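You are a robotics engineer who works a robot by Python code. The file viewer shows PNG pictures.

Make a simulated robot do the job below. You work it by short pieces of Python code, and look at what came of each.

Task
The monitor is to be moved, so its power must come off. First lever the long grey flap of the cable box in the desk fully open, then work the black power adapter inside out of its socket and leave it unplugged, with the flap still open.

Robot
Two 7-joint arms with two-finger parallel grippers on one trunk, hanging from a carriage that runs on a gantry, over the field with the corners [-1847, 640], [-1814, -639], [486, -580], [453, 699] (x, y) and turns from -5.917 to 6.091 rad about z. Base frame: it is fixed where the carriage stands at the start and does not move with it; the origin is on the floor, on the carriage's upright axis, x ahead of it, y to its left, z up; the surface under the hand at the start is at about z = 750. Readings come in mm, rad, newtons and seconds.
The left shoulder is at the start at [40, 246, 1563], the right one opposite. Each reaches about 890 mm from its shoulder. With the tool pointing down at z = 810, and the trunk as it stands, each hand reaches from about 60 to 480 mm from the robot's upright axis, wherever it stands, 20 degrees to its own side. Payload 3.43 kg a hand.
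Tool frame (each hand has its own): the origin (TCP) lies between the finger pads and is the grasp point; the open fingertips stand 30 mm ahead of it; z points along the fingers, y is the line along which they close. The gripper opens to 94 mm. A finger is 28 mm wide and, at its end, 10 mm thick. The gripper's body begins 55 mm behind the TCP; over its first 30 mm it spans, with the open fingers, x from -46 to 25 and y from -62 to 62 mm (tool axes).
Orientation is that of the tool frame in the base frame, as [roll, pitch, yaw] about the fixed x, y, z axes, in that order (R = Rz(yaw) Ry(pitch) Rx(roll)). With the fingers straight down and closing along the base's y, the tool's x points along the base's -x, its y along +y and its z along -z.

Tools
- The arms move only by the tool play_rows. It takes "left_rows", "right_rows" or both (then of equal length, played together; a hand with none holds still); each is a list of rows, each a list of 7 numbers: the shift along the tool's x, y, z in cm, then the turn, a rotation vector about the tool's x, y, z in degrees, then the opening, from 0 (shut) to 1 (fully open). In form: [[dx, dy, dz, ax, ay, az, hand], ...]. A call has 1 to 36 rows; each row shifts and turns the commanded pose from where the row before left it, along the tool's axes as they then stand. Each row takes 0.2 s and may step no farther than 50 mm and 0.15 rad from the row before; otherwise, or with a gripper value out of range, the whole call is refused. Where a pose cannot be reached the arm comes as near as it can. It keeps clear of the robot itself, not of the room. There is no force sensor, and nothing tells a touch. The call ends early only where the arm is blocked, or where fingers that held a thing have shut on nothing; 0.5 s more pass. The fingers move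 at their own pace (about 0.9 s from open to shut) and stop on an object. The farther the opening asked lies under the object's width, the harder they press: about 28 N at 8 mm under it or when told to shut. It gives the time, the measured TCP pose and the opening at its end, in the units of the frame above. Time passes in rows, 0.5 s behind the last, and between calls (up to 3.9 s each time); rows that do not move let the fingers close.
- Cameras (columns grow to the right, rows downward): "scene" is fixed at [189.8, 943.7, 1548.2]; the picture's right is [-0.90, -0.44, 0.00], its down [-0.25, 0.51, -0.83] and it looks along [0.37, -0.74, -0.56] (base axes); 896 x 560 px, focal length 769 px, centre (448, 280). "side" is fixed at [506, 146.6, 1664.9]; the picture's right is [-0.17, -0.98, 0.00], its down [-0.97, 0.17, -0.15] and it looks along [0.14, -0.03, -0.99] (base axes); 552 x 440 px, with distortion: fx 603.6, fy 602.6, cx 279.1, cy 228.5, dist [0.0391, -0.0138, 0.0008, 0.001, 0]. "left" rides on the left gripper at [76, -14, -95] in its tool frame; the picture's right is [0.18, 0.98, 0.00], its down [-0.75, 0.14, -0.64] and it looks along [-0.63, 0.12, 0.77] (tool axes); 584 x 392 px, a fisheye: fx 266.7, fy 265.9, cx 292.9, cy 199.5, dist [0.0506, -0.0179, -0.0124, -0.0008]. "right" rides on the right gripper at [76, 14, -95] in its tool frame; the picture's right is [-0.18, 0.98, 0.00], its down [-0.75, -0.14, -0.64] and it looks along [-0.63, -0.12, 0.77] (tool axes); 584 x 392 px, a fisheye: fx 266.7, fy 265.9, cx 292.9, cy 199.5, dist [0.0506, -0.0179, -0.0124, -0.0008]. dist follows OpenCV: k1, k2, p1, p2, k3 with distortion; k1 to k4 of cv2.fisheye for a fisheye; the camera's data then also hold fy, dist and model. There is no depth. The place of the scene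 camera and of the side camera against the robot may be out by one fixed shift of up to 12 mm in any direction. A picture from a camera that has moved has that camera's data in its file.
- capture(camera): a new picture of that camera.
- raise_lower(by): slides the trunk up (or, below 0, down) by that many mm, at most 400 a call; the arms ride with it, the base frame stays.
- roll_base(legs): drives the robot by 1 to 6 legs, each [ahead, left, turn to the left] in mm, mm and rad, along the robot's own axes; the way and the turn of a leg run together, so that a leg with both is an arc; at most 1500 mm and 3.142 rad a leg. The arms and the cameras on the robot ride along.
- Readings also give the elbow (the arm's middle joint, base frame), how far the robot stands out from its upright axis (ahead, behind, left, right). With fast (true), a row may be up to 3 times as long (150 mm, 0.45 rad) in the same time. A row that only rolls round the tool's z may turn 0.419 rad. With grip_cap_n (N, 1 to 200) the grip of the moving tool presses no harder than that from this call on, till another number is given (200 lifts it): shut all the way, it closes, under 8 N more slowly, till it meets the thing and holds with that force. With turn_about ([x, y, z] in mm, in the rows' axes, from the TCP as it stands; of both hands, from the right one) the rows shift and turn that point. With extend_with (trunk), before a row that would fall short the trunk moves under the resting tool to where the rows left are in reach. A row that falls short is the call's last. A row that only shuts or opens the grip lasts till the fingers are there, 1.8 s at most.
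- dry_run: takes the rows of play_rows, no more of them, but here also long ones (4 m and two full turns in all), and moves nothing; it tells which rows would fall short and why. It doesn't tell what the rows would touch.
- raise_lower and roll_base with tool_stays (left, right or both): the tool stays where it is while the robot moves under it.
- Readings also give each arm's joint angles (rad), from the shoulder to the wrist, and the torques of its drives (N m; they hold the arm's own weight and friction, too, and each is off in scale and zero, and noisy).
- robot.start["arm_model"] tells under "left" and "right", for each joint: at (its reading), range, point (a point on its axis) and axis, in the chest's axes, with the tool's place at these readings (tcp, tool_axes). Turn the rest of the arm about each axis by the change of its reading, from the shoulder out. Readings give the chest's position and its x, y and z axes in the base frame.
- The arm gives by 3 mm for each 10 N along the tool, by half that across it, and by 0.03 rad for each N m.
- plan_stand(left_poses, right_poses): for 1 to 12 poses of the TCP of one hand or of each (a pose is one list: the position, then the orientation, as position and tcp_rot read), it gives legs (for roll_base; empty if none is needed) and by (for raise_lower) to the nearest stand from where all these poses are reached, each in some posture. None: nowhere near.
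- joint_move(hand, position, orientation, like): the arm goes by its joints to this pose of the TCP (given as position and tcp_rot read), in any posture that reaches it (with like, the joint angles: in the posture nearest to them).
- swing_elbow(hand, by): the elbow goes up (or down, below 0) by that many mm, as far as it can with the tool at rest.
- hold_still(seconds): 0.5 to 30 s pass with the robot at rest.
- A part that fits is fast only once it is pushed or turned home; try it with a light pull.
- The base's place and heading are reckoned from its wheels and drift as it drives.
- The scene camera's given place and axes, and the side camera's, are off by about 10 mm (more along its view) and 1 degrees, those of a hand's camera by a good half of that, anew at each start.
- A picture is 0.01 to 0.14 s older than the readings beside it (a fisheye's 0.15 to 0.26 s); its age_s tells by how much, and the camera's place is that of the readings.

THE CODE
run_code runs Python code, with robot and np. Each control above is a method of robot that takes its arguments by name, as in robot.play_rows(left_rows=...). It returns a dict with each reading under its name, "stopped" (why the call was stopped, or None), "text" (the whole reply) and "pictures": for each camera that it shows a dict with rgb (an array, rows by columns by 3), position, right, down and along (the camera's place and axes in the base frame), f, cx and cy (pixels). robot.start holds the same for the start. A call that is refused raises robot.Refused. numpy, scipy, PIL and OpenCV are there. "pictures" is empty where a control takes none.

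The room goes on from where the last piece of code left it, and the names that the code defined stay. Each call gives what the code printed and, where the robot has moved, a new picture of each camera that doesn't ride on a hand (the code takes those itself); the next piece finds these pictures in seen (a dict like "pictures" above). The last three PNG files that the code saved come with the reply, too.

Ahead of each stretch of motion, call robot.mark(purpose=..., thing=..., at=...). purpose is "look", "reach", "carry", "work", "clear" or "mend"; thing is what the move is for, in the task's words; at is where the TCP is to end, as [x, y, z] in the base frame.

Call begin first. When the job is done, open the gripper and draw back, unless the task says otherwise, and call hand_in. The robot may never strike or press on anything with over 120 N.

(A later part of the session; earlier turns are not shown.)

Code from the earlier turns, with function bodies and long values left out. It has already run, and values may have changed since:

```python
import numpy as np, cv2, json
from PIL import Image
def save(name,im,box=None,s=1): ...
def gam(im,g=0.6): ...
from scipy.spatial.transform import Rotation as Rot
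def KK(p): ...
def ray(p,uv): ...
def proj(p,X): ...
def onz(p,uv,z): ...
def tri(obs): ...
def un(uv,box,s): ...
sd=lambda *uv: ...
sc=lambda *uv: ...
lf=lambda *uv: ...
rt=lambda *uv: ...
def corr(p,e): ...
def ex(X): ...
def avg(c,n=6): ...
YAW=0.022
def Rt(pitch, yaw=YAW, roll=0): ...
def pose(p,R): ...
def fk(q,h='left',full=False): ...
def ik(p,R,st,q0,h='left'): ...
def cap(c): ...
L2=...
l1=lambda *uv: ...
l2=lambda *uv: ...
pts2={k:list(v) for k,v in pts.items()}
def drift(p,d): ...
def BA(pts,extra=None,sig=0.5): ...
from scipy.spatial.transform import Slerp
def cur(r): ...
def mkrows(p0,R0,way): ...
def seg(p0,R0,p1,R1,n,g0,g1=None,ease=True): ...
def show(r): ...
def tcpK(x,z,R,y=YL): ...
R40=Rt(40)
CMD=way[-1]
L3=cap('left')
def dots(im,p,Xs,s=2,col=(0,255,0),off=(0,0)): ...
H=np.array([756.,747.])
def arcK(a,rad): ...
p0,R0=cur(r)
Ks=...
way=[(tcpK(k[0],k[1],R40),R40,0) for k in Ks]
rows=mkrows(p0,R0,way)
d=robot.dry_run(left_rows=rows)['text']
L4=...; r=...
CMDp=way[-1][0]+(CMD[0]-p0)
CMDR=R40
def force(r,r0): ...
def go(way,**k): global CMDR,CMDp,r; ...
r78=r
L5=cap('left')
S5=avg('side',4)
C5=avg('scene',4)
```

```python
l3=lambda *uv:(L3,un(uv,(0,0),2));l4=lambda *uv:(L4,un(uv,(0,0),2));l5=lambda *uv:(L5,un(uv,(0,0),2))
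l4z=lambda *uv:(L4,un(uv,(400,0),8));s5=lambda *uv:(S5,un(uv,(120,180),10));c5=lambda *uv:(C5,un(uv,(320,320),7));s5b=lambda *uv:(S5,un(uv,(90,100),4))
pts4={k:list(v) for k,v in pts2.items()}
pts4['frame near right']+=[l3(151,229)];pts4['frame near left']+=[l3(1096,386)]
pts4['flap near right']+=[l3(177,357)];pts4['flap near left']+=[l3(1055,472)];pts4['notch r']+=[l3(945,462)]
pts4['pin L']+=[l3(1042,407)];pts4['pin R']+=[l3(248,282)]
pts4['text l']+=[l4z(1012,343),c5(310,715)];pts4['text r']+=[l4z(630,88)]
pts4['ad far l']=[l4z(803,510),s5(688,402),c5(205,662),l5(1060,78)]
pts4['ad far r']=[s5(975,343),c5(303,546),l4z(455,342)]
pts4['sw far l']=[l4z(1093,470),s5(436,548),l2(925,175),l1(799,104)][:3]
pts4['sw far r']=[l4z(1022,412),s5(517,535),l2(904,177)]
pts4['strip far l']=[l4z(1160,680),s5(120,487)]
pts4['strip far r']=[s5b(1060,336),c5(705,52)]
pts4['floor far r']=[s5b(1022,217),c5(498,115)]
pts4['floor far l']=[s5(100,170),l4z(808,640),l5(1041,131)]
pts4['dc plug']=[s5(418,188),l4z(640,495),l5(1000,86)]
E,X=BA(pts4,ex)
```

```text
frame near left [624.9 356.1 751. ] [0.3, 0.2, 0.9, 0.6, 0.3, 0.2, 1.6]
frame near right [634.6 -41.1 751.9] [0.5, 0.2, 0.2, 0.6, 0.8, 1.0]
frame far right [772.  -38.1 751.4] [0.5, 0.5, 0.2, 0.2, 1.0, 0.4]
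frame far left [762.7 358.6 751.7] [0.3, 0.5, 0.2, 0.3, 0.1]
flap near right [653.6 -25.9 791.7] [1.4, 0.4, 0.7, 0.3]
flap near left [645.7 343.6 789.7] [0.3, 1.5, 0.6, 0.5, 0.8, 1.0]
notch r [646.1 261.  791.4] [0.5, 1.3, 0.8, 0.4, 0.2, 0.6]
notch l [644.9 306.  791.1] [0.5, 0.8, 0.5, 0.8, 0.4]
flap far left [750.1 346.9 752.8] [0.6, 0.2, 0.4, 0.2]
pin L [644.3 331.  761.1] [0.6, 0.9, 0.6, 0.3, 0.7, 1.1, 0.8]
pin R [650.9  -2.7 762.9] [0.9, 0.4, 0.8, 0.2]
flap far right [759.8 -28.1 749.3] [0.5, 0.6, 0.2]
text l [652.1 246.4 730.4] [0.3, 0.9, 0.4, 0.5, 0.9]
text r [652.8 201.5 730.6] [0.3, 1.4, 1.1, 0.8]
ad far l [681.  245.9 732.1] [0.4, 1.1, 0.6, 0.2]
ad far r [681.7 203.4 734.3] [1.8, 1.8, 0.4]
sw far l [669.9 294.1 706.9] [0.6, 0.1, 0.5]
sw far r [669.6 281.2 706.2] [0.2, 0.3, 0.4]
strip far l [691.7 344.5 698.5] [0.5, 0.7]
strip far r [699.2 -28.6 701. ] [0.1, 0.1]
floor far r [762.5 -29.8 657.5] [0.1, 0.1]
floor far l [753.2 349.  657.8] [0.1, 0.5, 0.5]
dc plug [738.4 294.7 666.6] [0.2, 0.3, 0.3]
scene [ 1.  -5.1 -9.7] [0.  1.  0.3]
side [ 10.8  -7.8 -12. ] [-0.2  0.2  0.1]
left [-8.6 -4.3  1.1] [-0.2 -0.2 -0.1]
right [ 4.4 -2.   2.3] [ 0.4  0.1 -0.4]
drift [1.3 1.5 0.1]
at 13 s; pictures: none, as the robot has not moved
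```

```python
RG=Rt(-12)
AC=np.array([665.5,224,719.])   # point of the adapter to lie between the pads
GP=AC-RG.apply([0,0,16]);GP[2]=736.5
PRE=GP+[0,0,44]
print(GP,[GP+RG.apply([x,0,30]) for x in(-14,14)])
way=seg(CMDp,CMDR,PRE,RG,11,0)
way=[(p,R,min(64/94,max(0,(i-1)/5*64/94))) for i,(p,R,g) in enumerate(way)]
d=robot.dry_run(left_rows=mkrows(CMDp,CMDR,way+[(GP,RG,64/94)]))['text'];print(d)
if 'every row' in d:
    robot.mark(purpose='reach',thing='black power adapter',at=GP.tolist())
    go(way);show(r)
    L6=avg('left',4);im=cv2.resize(gam(L6['rgb'],.45),None,fx=2,fy=2,interpolation=cv2.INTER_CUBIC)
    dots(im,L6,[X[k] for k in ['text l','text r','ad far l','ad far r','sw far l','sw far r','strip far l']])
    Image.fromarray(im).save('a.png')
    save('b.png',gam(L6['rgb'],.45),(220,60,420,220),6)
```

```text
[668.8 224.1 736.5] [array([676.3, 224.2, 704.2]), array([648.9, 223.6, 710.1])]
every row is in reach
None 16.2 [669.7, 221.6, 777.3] [-3.141, -0.204, -3.124] 64.1
 q [0.319, 0.176, 0.49, 1.045, 0.211, -1.616, -0.161] tau [14.51, 7.32, -1.44, 7.12, 0.05, -0.28, 0.17] elbow [358.9, 219.6, 1054.6] chest [44.8, 35.8, 1358.0]
at 16 s; pictures: scene, side, a.png, b.png
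```

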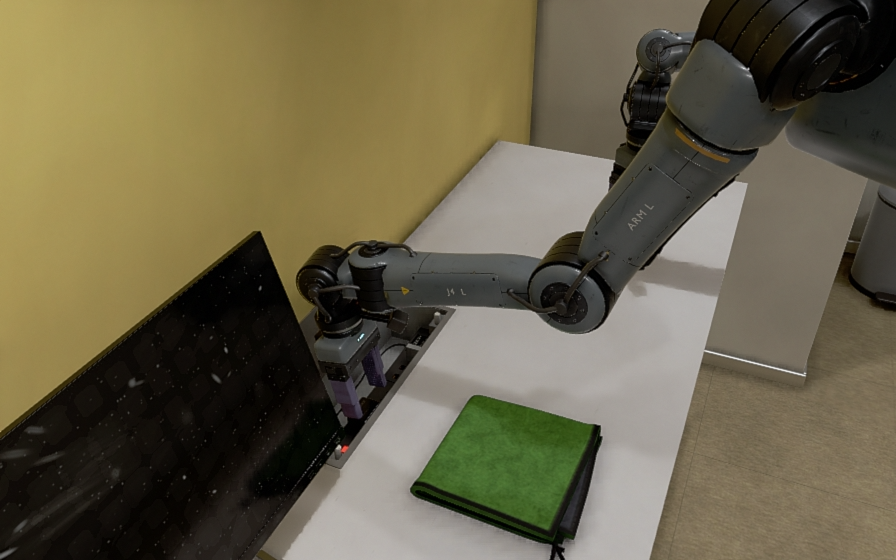

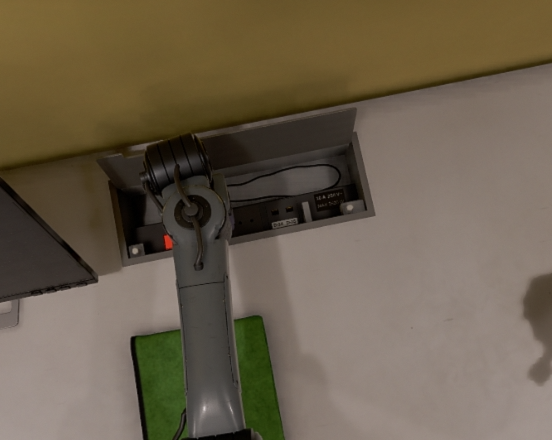

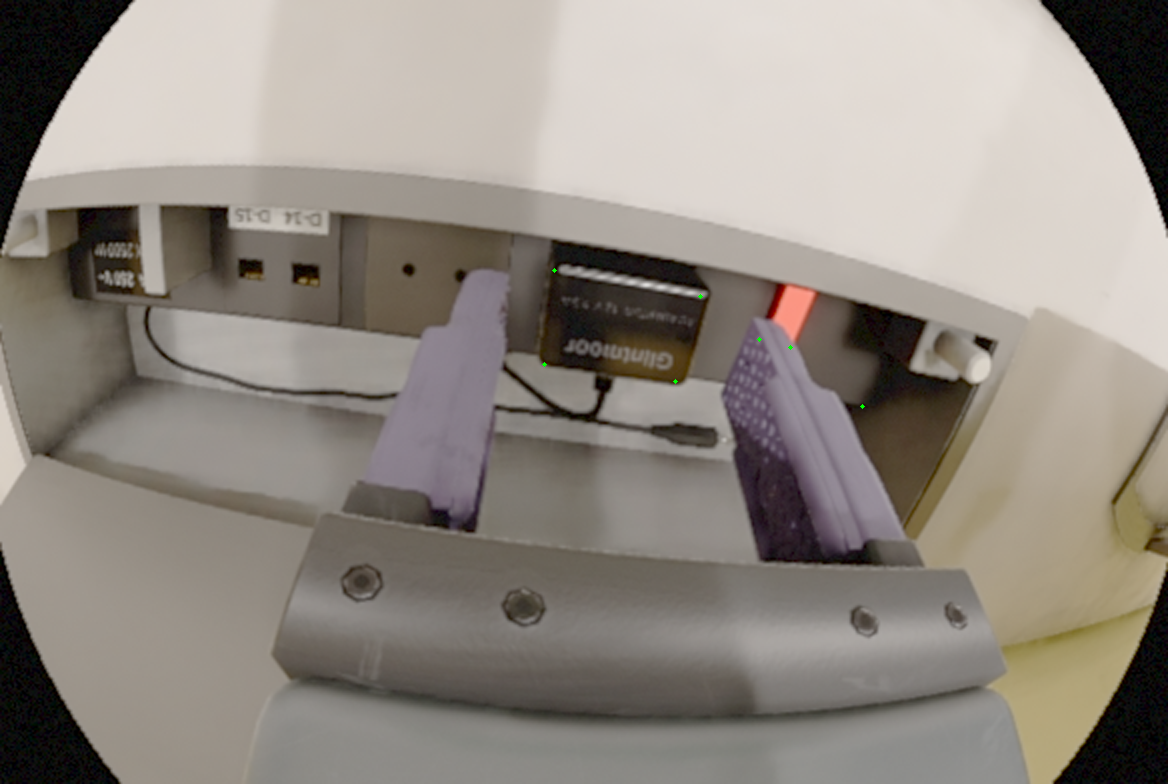

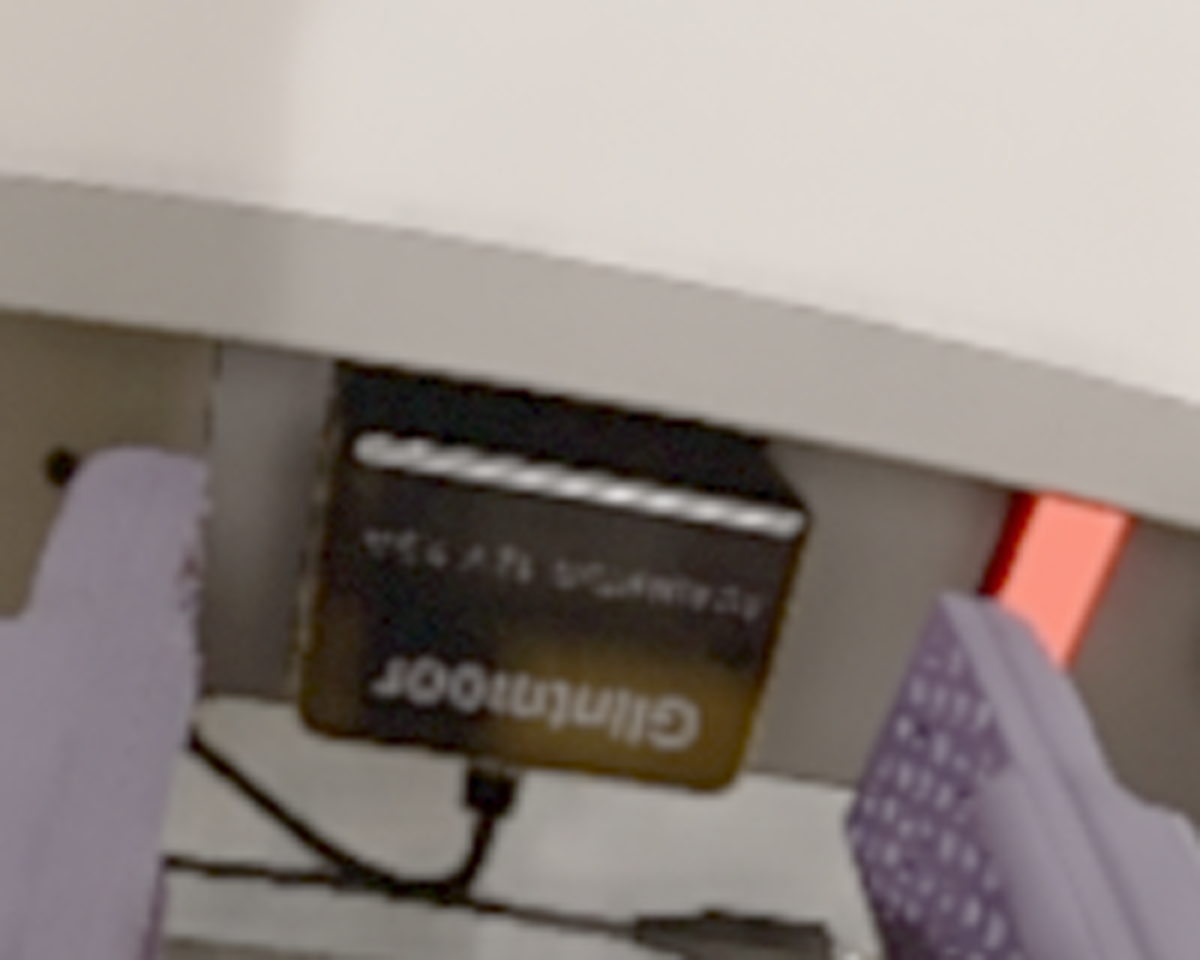

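```python
cl=lambda p:corr(p,E[p['cam']])
u2=lambda *uv:un(uv,(0,0),2)
hs=[tri([(cl(L2),u2(*a)),(cl(L6),u2(*b))]) for a,b in [((668,240),(408,269)),((702,228),(461,275))]];print(hs)
cs=[onz(cl(L6),un(u,(220,60),6),730) for u in[(335,440),(808,512),(742,790),(298,722)]];print(cs,np.mean(cs,0))
zs=np.mean([h[0][2] for h in hs])
off=CMDp-np.array(r['left_position']);print(off)
GA=np.array([669,np.mean(cs,0)[1],737.])
if abs(zs-700)<4 and abs(GA[1]-224)<3:
    way=seg(CMDp,CMDR,GA+off,RG,5,64/94)+[(GA+off,RG,0)]
    go(way);show(r)
    L7=avg('left',3);save('a.png',gam(L7['rgb'],.45),None,2)
```

```text
[(array([669.5, 149.9, 699.3]), [0.6, 0.6]), (array([669.7, 169. , 697. ]), [0.8, 0.8])]
[array([651.9, 200.5, 730. ]), array([649.8, 248.7, 730. ]), array([681.8, 250.7, 730. ]), array([682.6, 201.9, 730. ])] [666.5 225.4 730. ]
[-0.9  2.5  3.2]
None 18.9 [671.0, 224.4, 740.2] [-3.135, -0.2, -3.123] 49.5
 q [0.37, 0.192, 0.527, 0.862, 0.183, -1.473, -0.162] tau [12.8, 7.78, -1.17, 5.71, 0.25, -0.57, 0.1] elbow [374.6, 215.2, 1057.1] chest [45.1, 35.5, 1358.0]
at 19 s; pictures: scene, side, a.png
```

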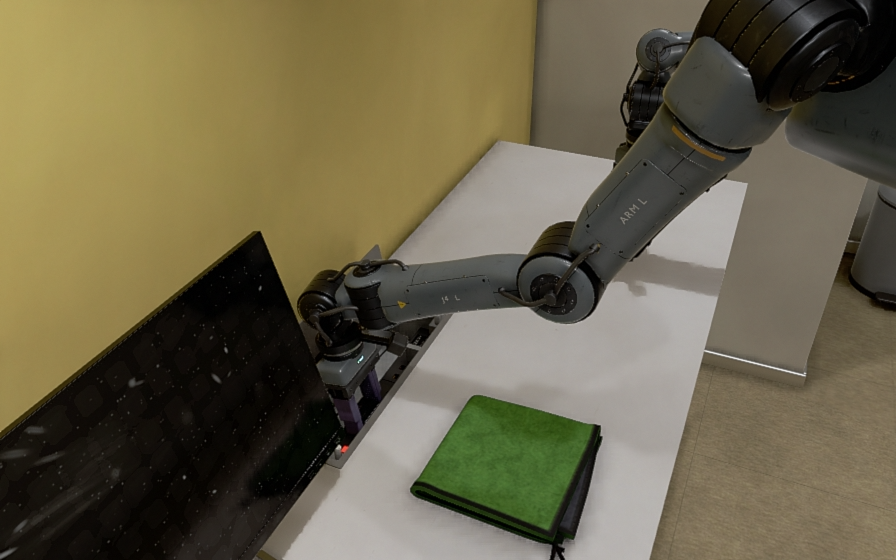

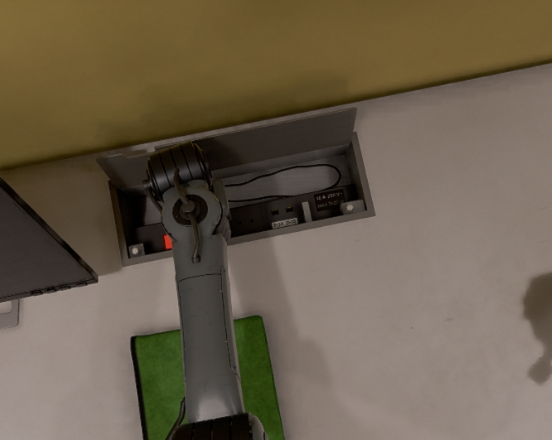

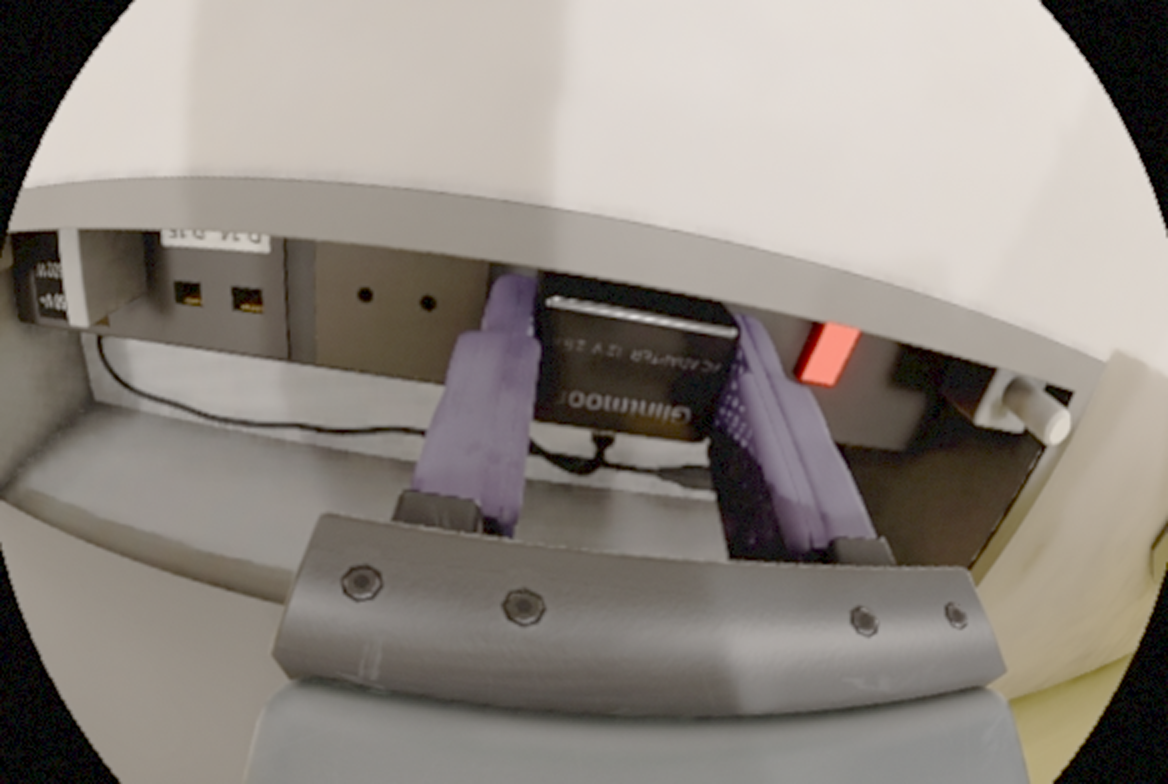

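```python
rG=r;G0=CMDp.copy();PV=G0+[-2,0,-41]
def rock(dz,a,b=0):
    D=Rot.from_rotvec(np.radians(a)*np.array([np.cos(YAW),np.sin(YAW),0])+np.radians(b)*np.array([-np.sin(YAW),np.cos(YAW),0]))
    return (PV+[0,0,dz]+D.apply(G0-PV),D*RG,0)
robot.mark(purpose='work',thing='black power adapter',at=(G0+[0,0,35]).tolist())
go([rock(dz,a) for dz,a in [(2,1.5),(4,2.5),(5.5,0),(7,-2.5),(8.5,0),(10,2.5),(11,0),(12,-2.5),(13,0)]]);show(r)
print('lag',CMDp-r['left_position'],'F',force(r,rG))
L8=avg('left',2);save('a.png',gam(L8['rgb'],.45),None,2)
```

```text
None 21.1 [668.1, 226.3, 748.7] [-3.132, -0.201, -3.124] 49.5
 q [0.349, 0.183, 0.525, 0.92, 0.187, -1.513, -0.166] tau [15.58, 8.34, -1.1, 8.12, 0.21, -1.19, 0.14] elbow [367.4, 215.9, 1058.6] chest [44.5, 35.4, 1358.2]
lag [0.  1.6 4.5] F [-1.5 -1.   8.6]
at 21 s; pictures: scene, side, a.png
```

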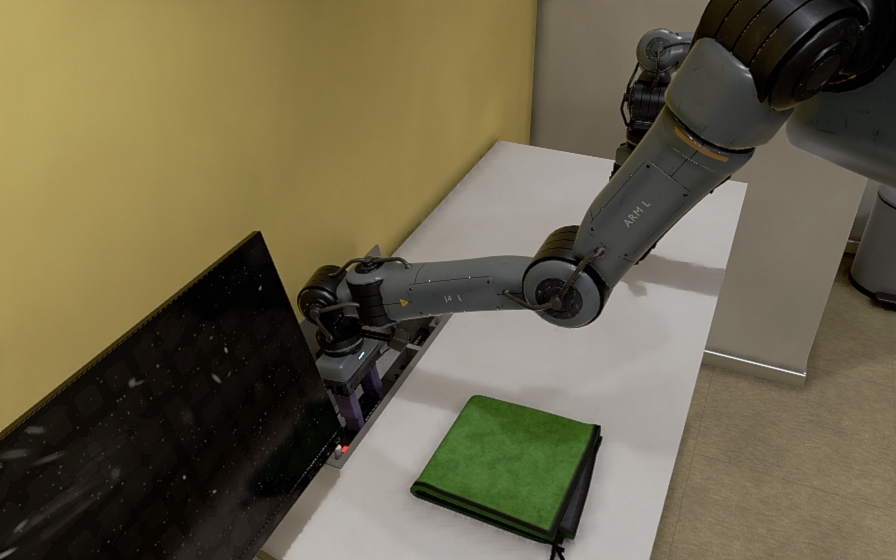

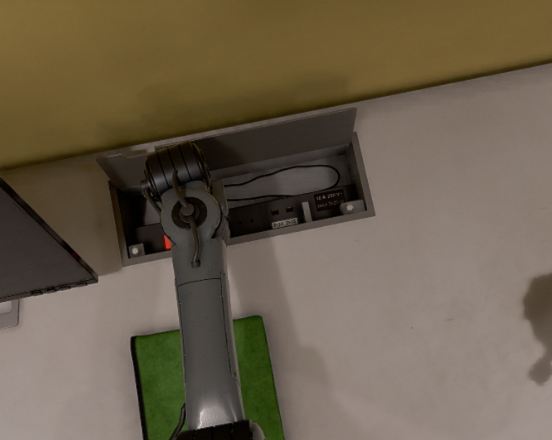

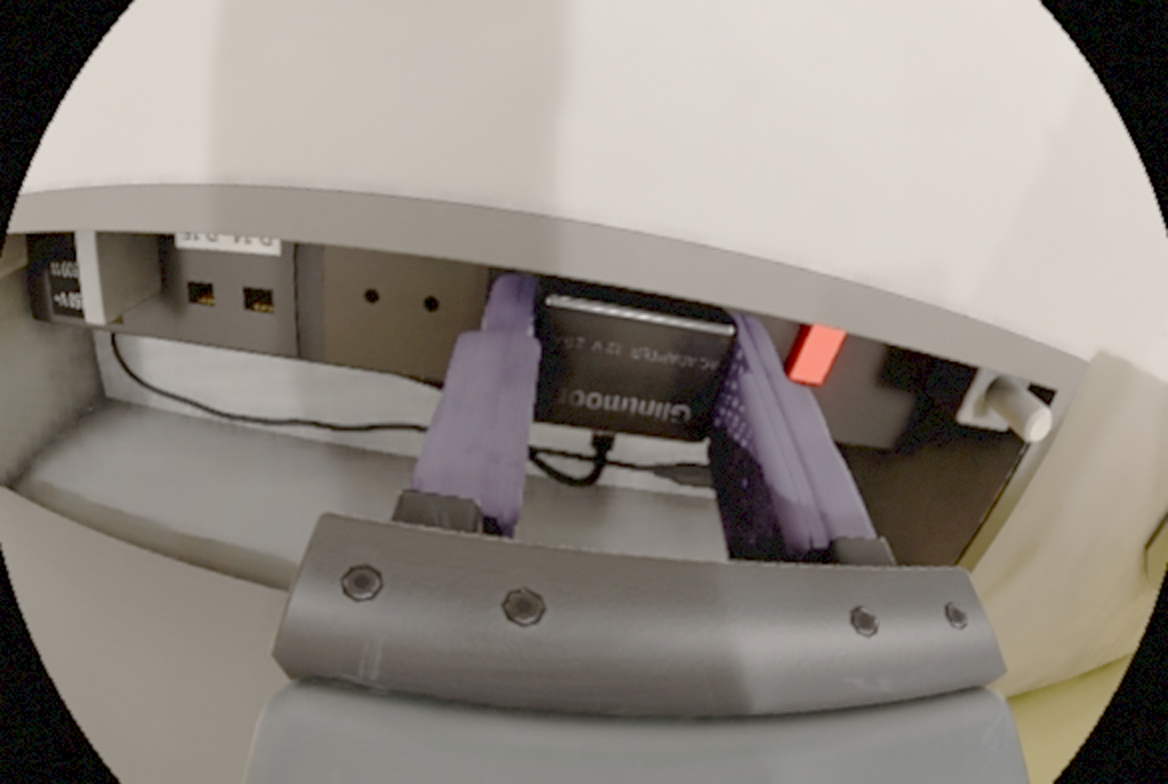

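```python
way=[rock(dz,a) for dz,a in [(15,2),(17,0),(19,-2),(21,0),(24,1),(28,0)]]
way+=[(G0+[dx,0,dz],RG,0) for dx,dz in [(1,35),(2,45),(3,58),(3,72),(2,84),(0,92)]]
robot.mark(purpose='work',thing='black power adapter',at=way[-1][0].tolist())
go(way);show(r)
print('lag',CMDp-r['left_position'],'F',force(r,rG))
L9=avg('left',2);save('a.png',gam(L9['rgb'],.45),None,2)
C9=avg('scene',3);save('b.png',gam(C9['rgb'],.45),(290,310,440,470),6)
```

```text
None 24.4 [668.9, 226.4, 830.8] [-3.141, -0.213, -3.122] 49.5
 q [0.279, 0.173, 0.527, 1.243, 0.045, -1.782, -0.024] tau [15.62, 7.62, -1.53, 7.54, 0.01, -0.38, 0.2] elbow [348.4, 223.7, 1046.2] chest [44.7, 35.8, 1357.9]
lag [-0.8  1.5  1.4] F [ 1.9 -2.4  3.8]
at 24 s; pictures: scene, side, a.png, b.png
```

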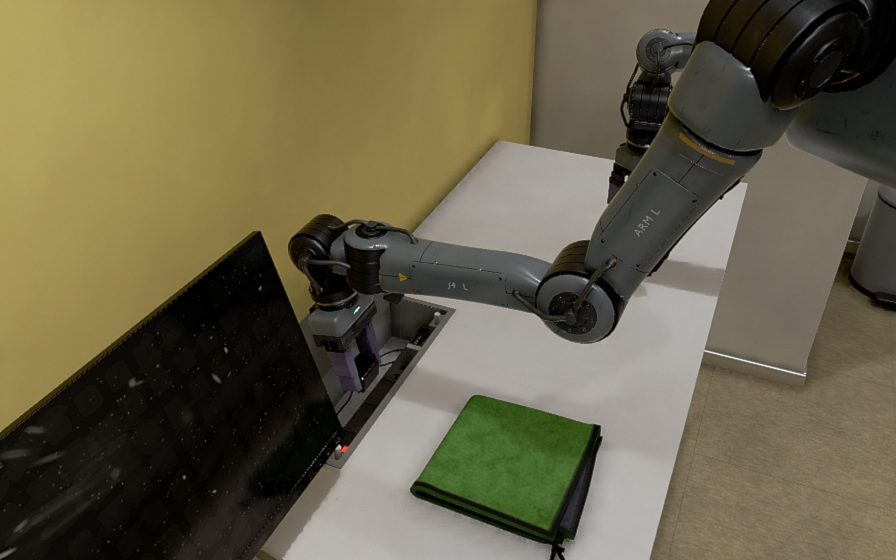

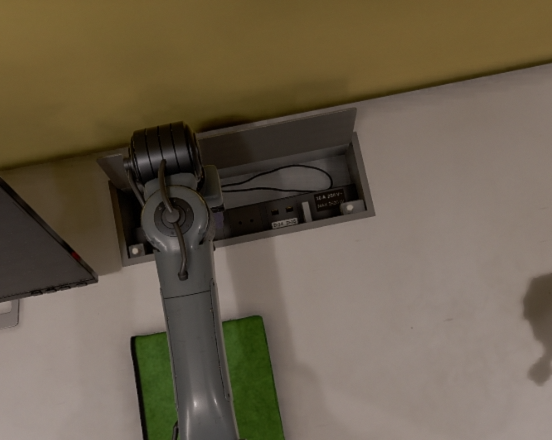

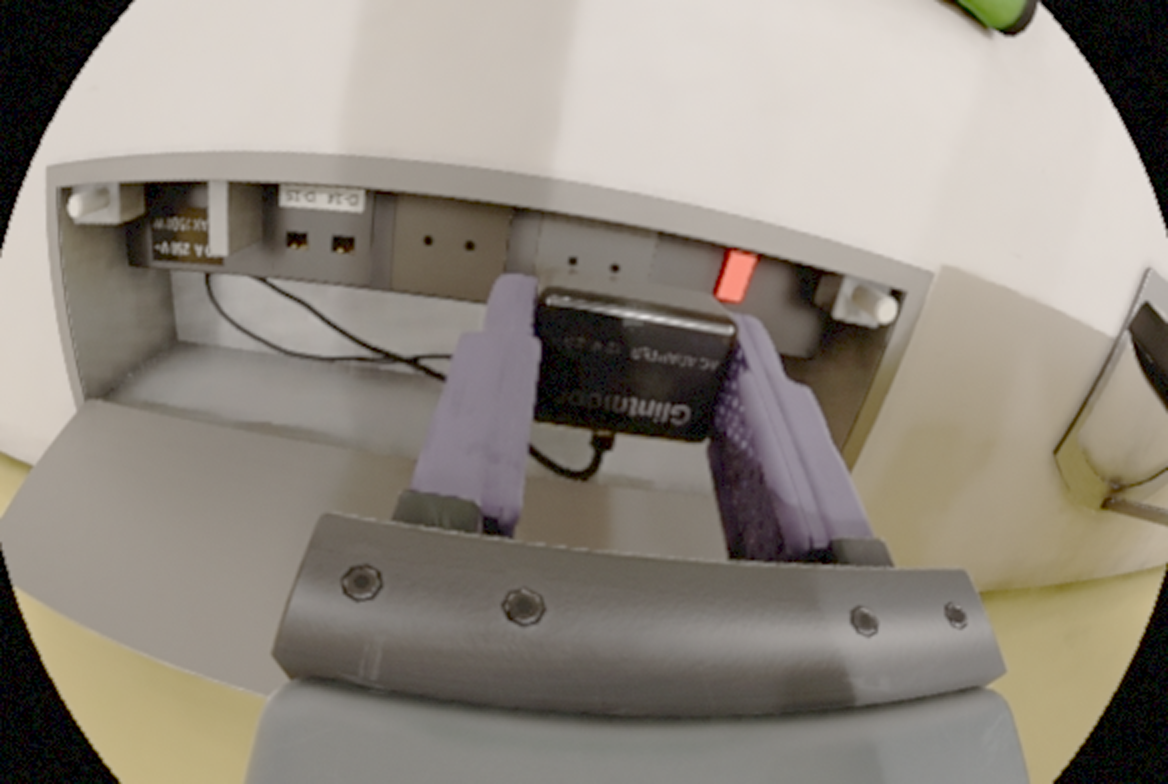

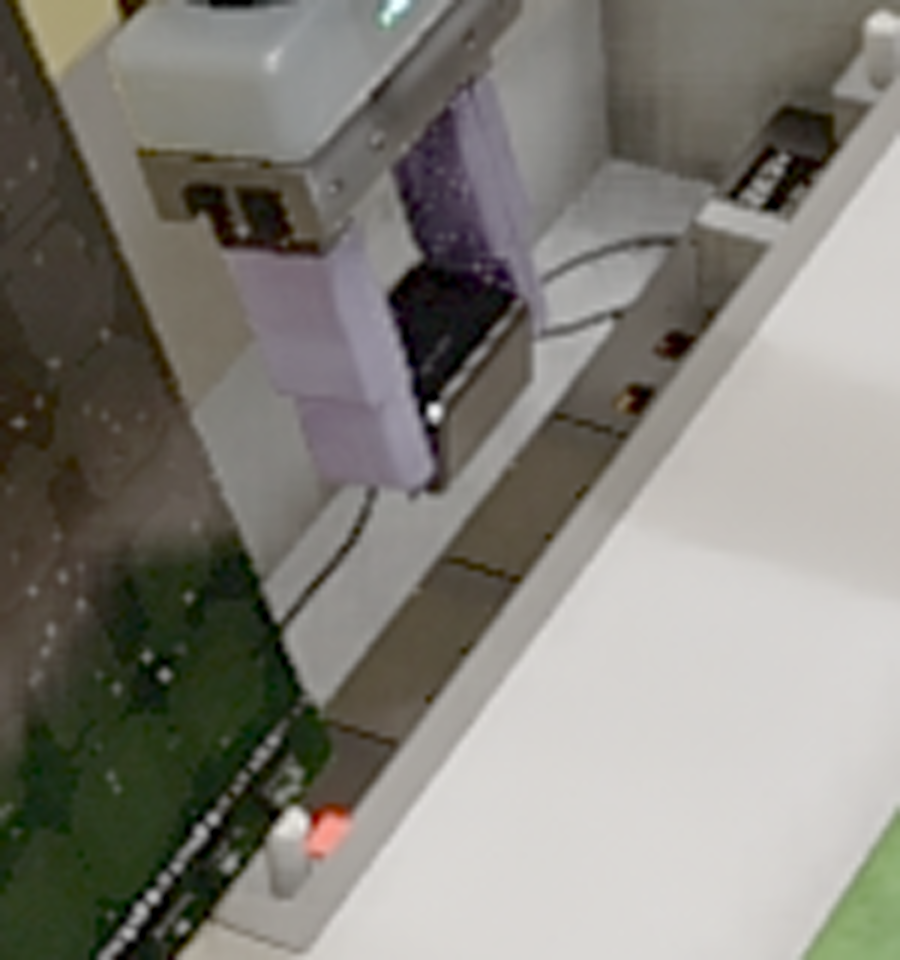

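```python
RP=Rt(53);PL=np.array([565,95,786.5])
pG,RGm=cur(rG)
body=np.array([RGm.inv().apply(np.array([x,y,z])-pG) for x in(649.5,683) for y in(200,250) for z in(699,731)]+[RGm.inv().apply(np.array([667,y,679])-pG) for y in(215,234)])
n=15;sl=Slerp([0,1],Rot.concatenate([CMDR,RP]));way=[]
B=[CMDp,CMDp+[-40,-45,0],PL+[0,0,50],PL]
for i in range(1,n+1):
    t=i/n;u=.35*t+.65*(3*t*t-2*t**3)
    p=(1-u)**3*B[0]+3*u*(1-u)**2*B[1]+3*u*u*(1-u)*B[2]+u**3*B[3]
    w=min(1,t/.87);w=.5*w+.5*(3*w*w-2*w**3)
    R=sl(min(w,1));way.append((p,R,0))
    print(p,'low',round((p+R.apply(body))[:,2].min(),1),'cam',p+R.apply([76,-14,-95]))
d=robot.dry_run(left_rows=mkrows(CMDp,CMDR,way))['text'];print(d)
print(ik(PL,RP,(45,35,-.555,-204),np.array(r['left_joint angles'])))
```

```text
[664.3 223.5 832.2] low 770.8 cam [604.3 208.2 937.9]
[658.4 216.6 832.3] low 770.9 cam [591.2 201.1 933.5]
[650.5 207.2 832.3] low 771.4 cam [575.1 191.6 927.5]
[641.  195.5 832.2] low 772.4 cam [557.  179.7 919.9]
[630.3 182.  831.9] low 773.7 cam [537.7 165.9 910.5]
[618.8 167.2 831. ] low 775.3 cam [518.4 151.  899.2]
[607.2 152.  829.3] low 776.7 cam [500.  135.6 886.2]
[596.2 137.4 826.6] low 777.6 cam [483.5 120.9 871.7]
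[586.4 124.3 822.6] low 777.7 cam [469.7 107.7 855.9]
[578.4 113.4 817.4] low 774.7 cam [459.1  96.8 839.4]
[572.4 105.2 811.1] low 770.2 cam [451.6  88.5 823. ]
[568.4  99.7 804.2] low 765.0 cam [447.1  83.  807.5]
[566.1  96.6 797.3] low 759.5 cam [444.8  79.9 794. ]
[565.2  95.3 791.1] low 753.4 cam [443.9  78.6 787.6]
[565.   95.  786.5] low 748.8 cam [443.7  78.3 783. ]
every row is in reach
(array([-0.3, -0.2,  0.1,  1.6,  0.5, -0.3, -0. ]), np.float64(0.012124868842089893))
at 24 s; pictures: scene, side
```

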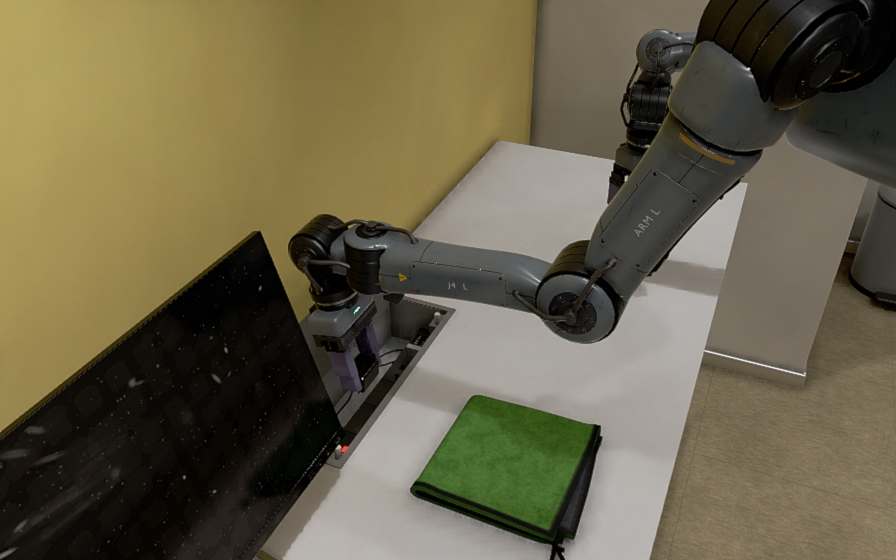

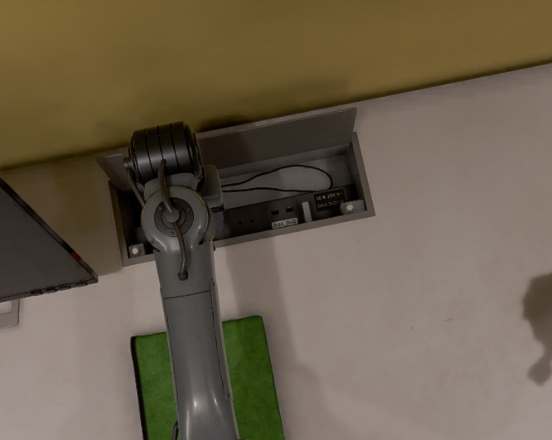

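```python
robot.mark(purpose='carry',thing='black power adapter',at=PL.tolist())
go(way);show(r);print('lag',CMDp-r['left_position'])
p,R=cur(r);print('low',(p+R.apply(body))[:,2])
L10=avg('left',2);save('a.png',gam(L10['rgb'],.55),None,2)
C10=avg('scene',3);save('b.png',gam(C10['rgb'],.55),(400,270,600,400),6)
```

```text
None 27.7 [565.5, 95.1, 786.9] [-3.141, 0.93, -3.126] 49.5
 q [-0.335, 0.051, -0.185, 1.62, 0.658, -0.412, 0.206] tau [3.03, -0.15, -1.27, 6.76, 0.41, 0.63, 0.17] elbow [146.5, 275.1, 1028.0] chest [44.8, 35.8, 1358.0]
lag [-0.5 -0.1 -0.4]
low [749.4 763.  750.4 764.1 779.7 793.3 780.7 794.3 757.  757.4]
at 28 s; pictures: scene, side, a.png, b.png
```

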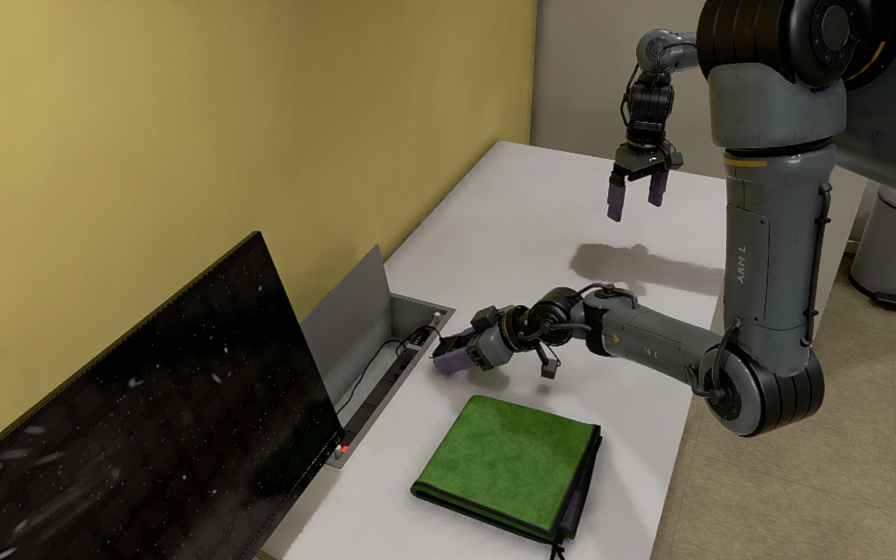

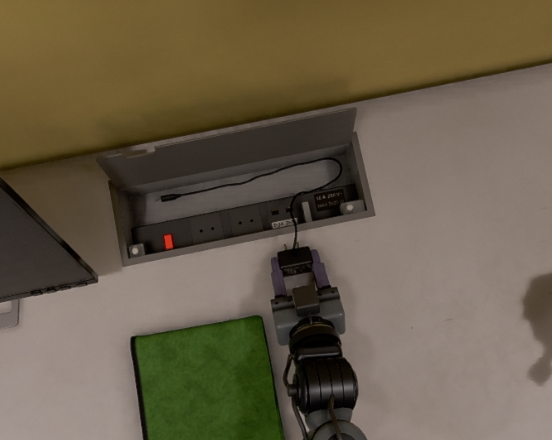

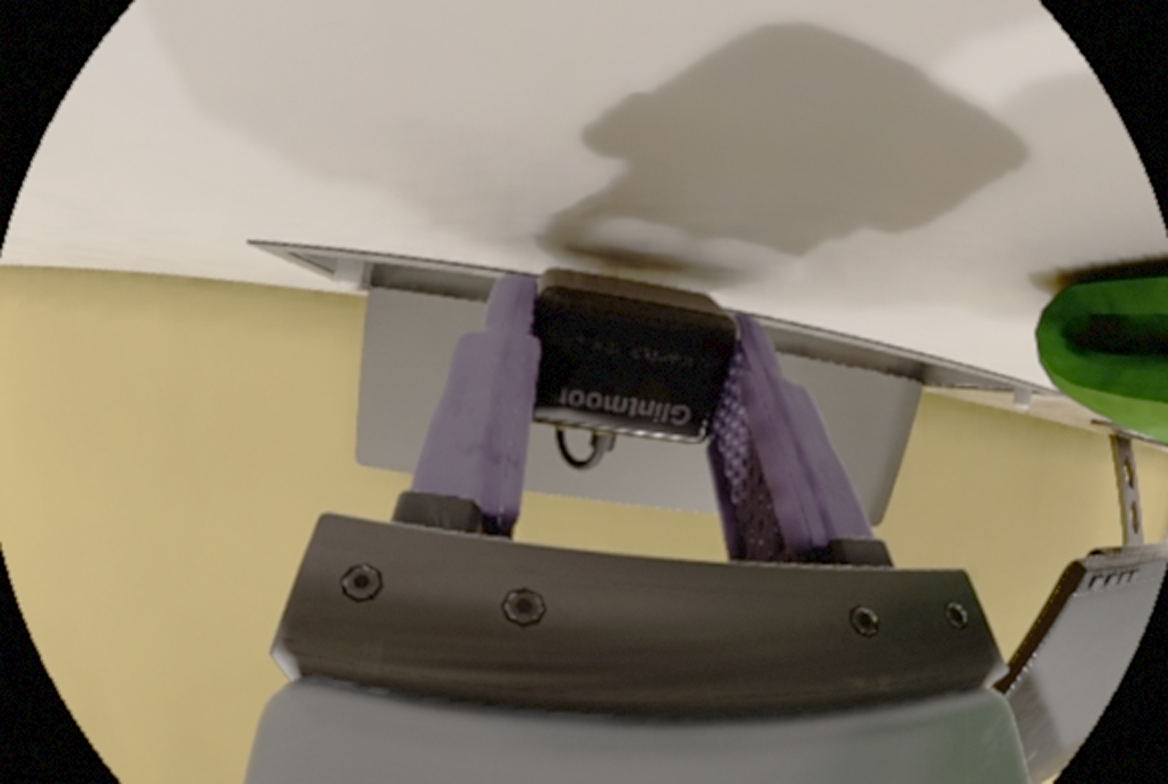

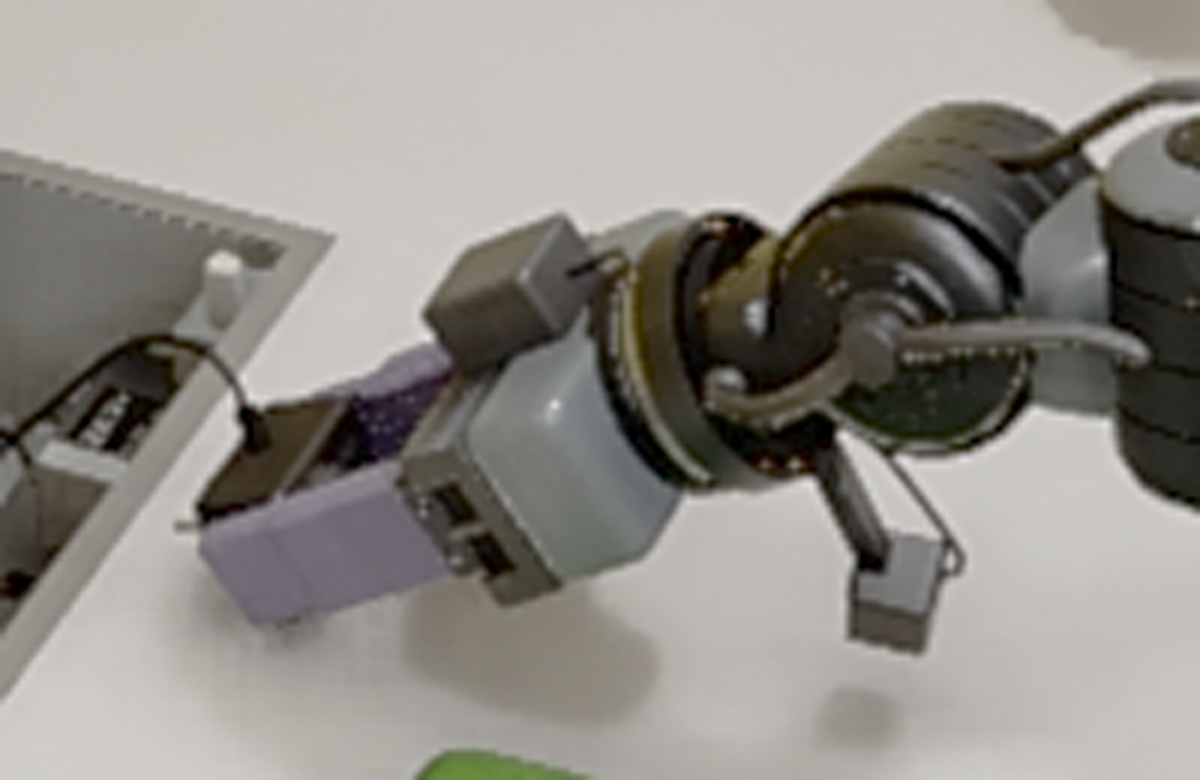

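```python
c=cl(L10);print(c['position'])
for uv,x in [((548,268),592),((710,294),592),((247,240),634.6)]:
    o,d=ray(c,u2(*uv));print(o+d*(x-o[0])/d[0])
print(p+R.apply(body))
print([p+R.apply([14,y,30]) for y in(-30,30)])
save('a.png',gam(L10['rgb'],.7),(220,100,410,180),7)
```

```text
[446.8  67.9 779.5]
[592.   71.2 752.8]
[592.  117.8 751.9]
[634.6 -42.9 748.1]
[[593.9  71.8 749.4]
 [564.9  71.2 763. ]
 [593.3 121.8 750.4]
 [564.3 121.2 764.1]
 [608.2  71.4 779.7]
 [579.2  70.7 793.3]
 [607.6 121.4 780.7]
 [578.6 120.7 794.3]
 [619.2  87.  757. ]
 [619.  106.  757.4]]
[array([581.6,  65.3, 757.8]), array([580.7, 125.3, 757.7])]
at 28 s; pictures: a.png
```

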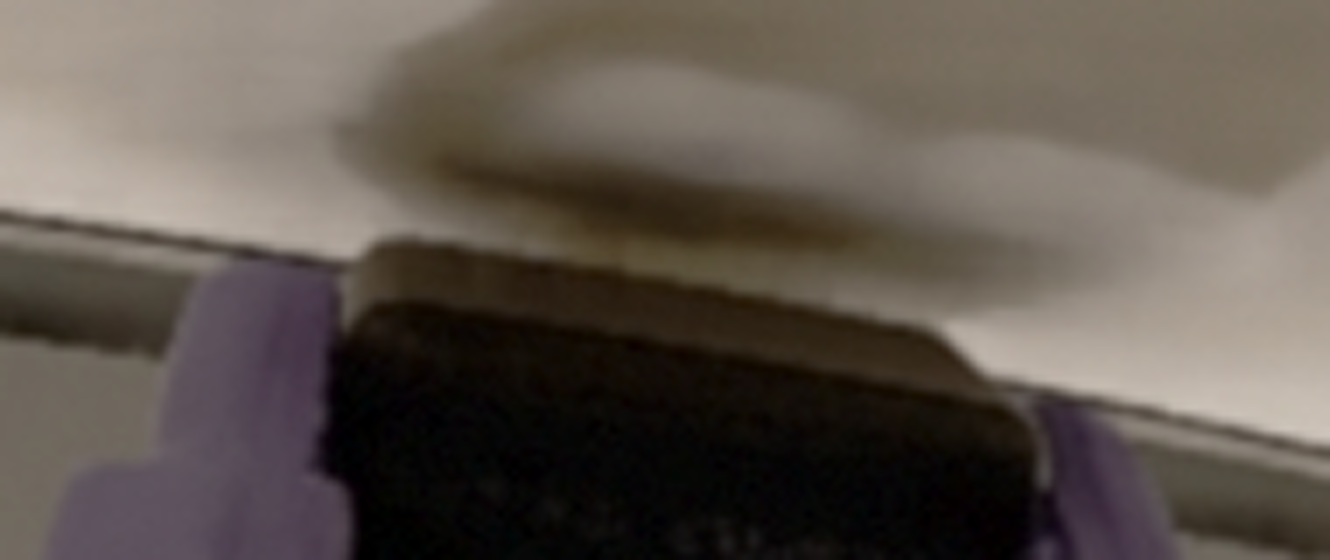

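```python
rA=r;PD=PL+[0,0,-5.5]
robot.mark(purpose='carry',thing='black power adapter',at=PD.tolist())
go([(PL+[0,0,-3],RP,0),(PD,RP,0)]);show(r);print('lag',CMDp-r['left_position'],force(r,rA))
L11=cap('left');save('a.png',gam(L11['rgb'],.7),(220,100,410,180),6)
END=np.array([505,80,890.])
robot.mark(purpose='clear',thing='black power adapter',at=END.tolist())
way=[(PD,RP,72/94)]
way+=[(p,R,min(1,72/94+max(0,i-2)*.08)) for i,(p,R,g) in enumerate(seg(PD,RP,END,Rt(35),8,1))]
go(way);show(r)
L12=cap('left');save('b.png',gam(L12['rgb'],.6),None,2)
S12=avg('side',3);save('c.png',gam(S12['rgb'],.55),(80,95,400,310),4)
```

```text
None 28.4 [565.7, 95.0, 786.4] [3.139, 0.944, -3.124] 49.5
 q [-0.333, 0.047, -0.188, 1.609, 0.667, -0.391, 0.206] tau [-0.47, -0.17, -0.31, 1.71, -0.25, -1.48, 0.4] elbow [146.8, 275.9, 1025.8] chest [45.0, 36.0, 1358.1]
lag [-0.7  0.  -5.4] [  5.3  -0.1 -16.3]
None 31.2 [504.9, 81.2, 887.5] [-3.137, 0.616, -3.124] 93.5
 q [-0.372, -0.026, -0.265, 2.084, 1.073, -0.953, -0.337] tau [3.84, -2.0, -1.82, 7.14, -0.28, 0.62, 0.13] elbow [122.1, 257.8, 1031.5] chest [44.8, 35.8, 1357.9]
at 31 s; pictures: scene, side, a.png, b.png, c.png
```

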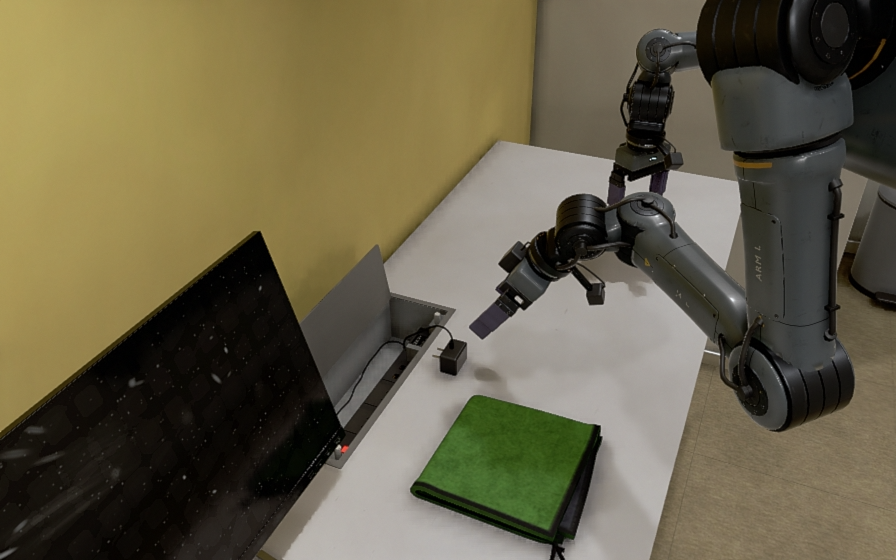

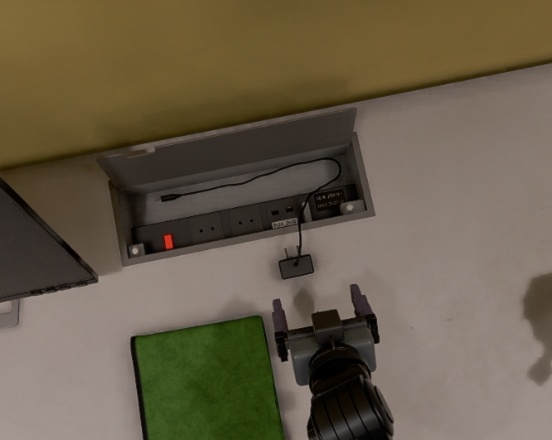

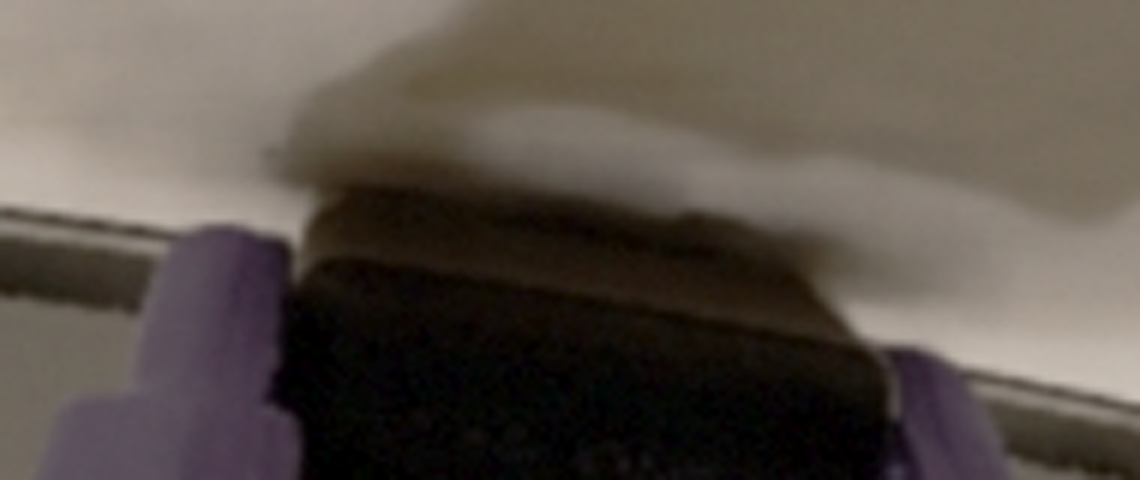

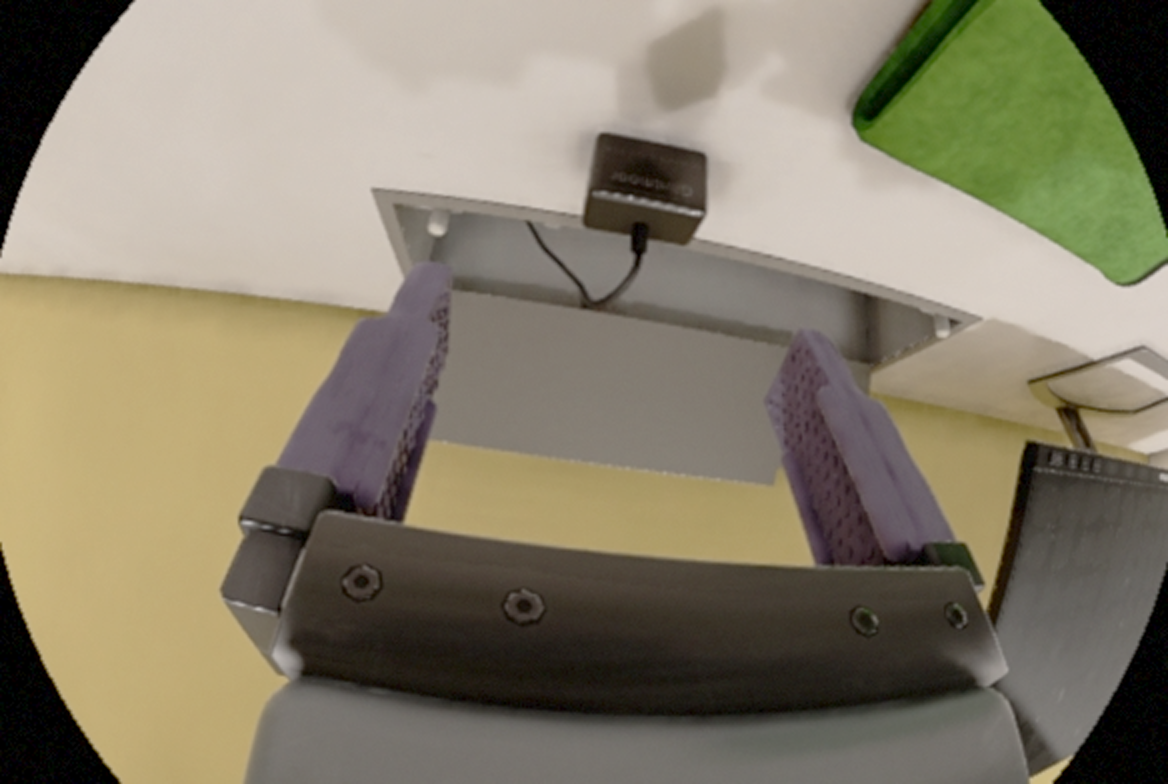

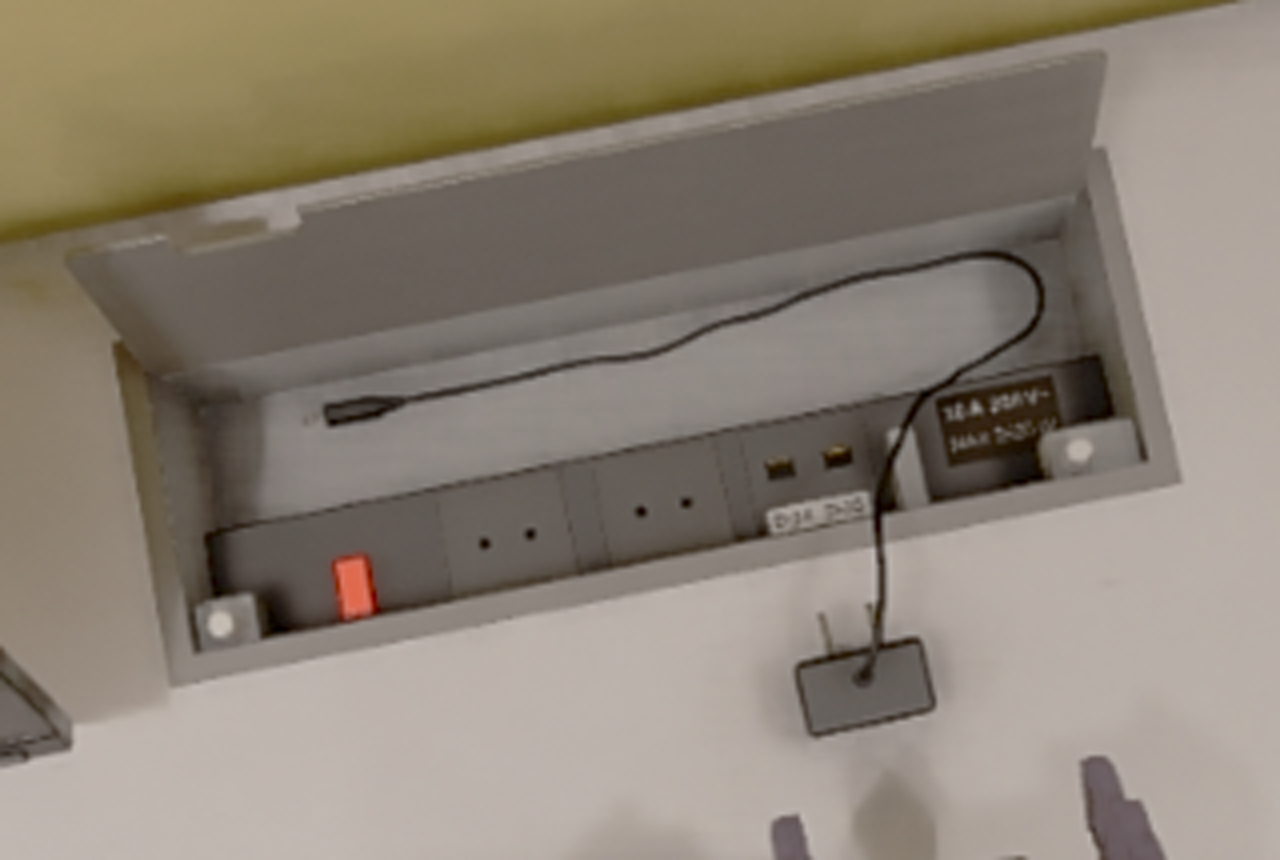

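Request:
hand_in()

```text
Handed in.
```

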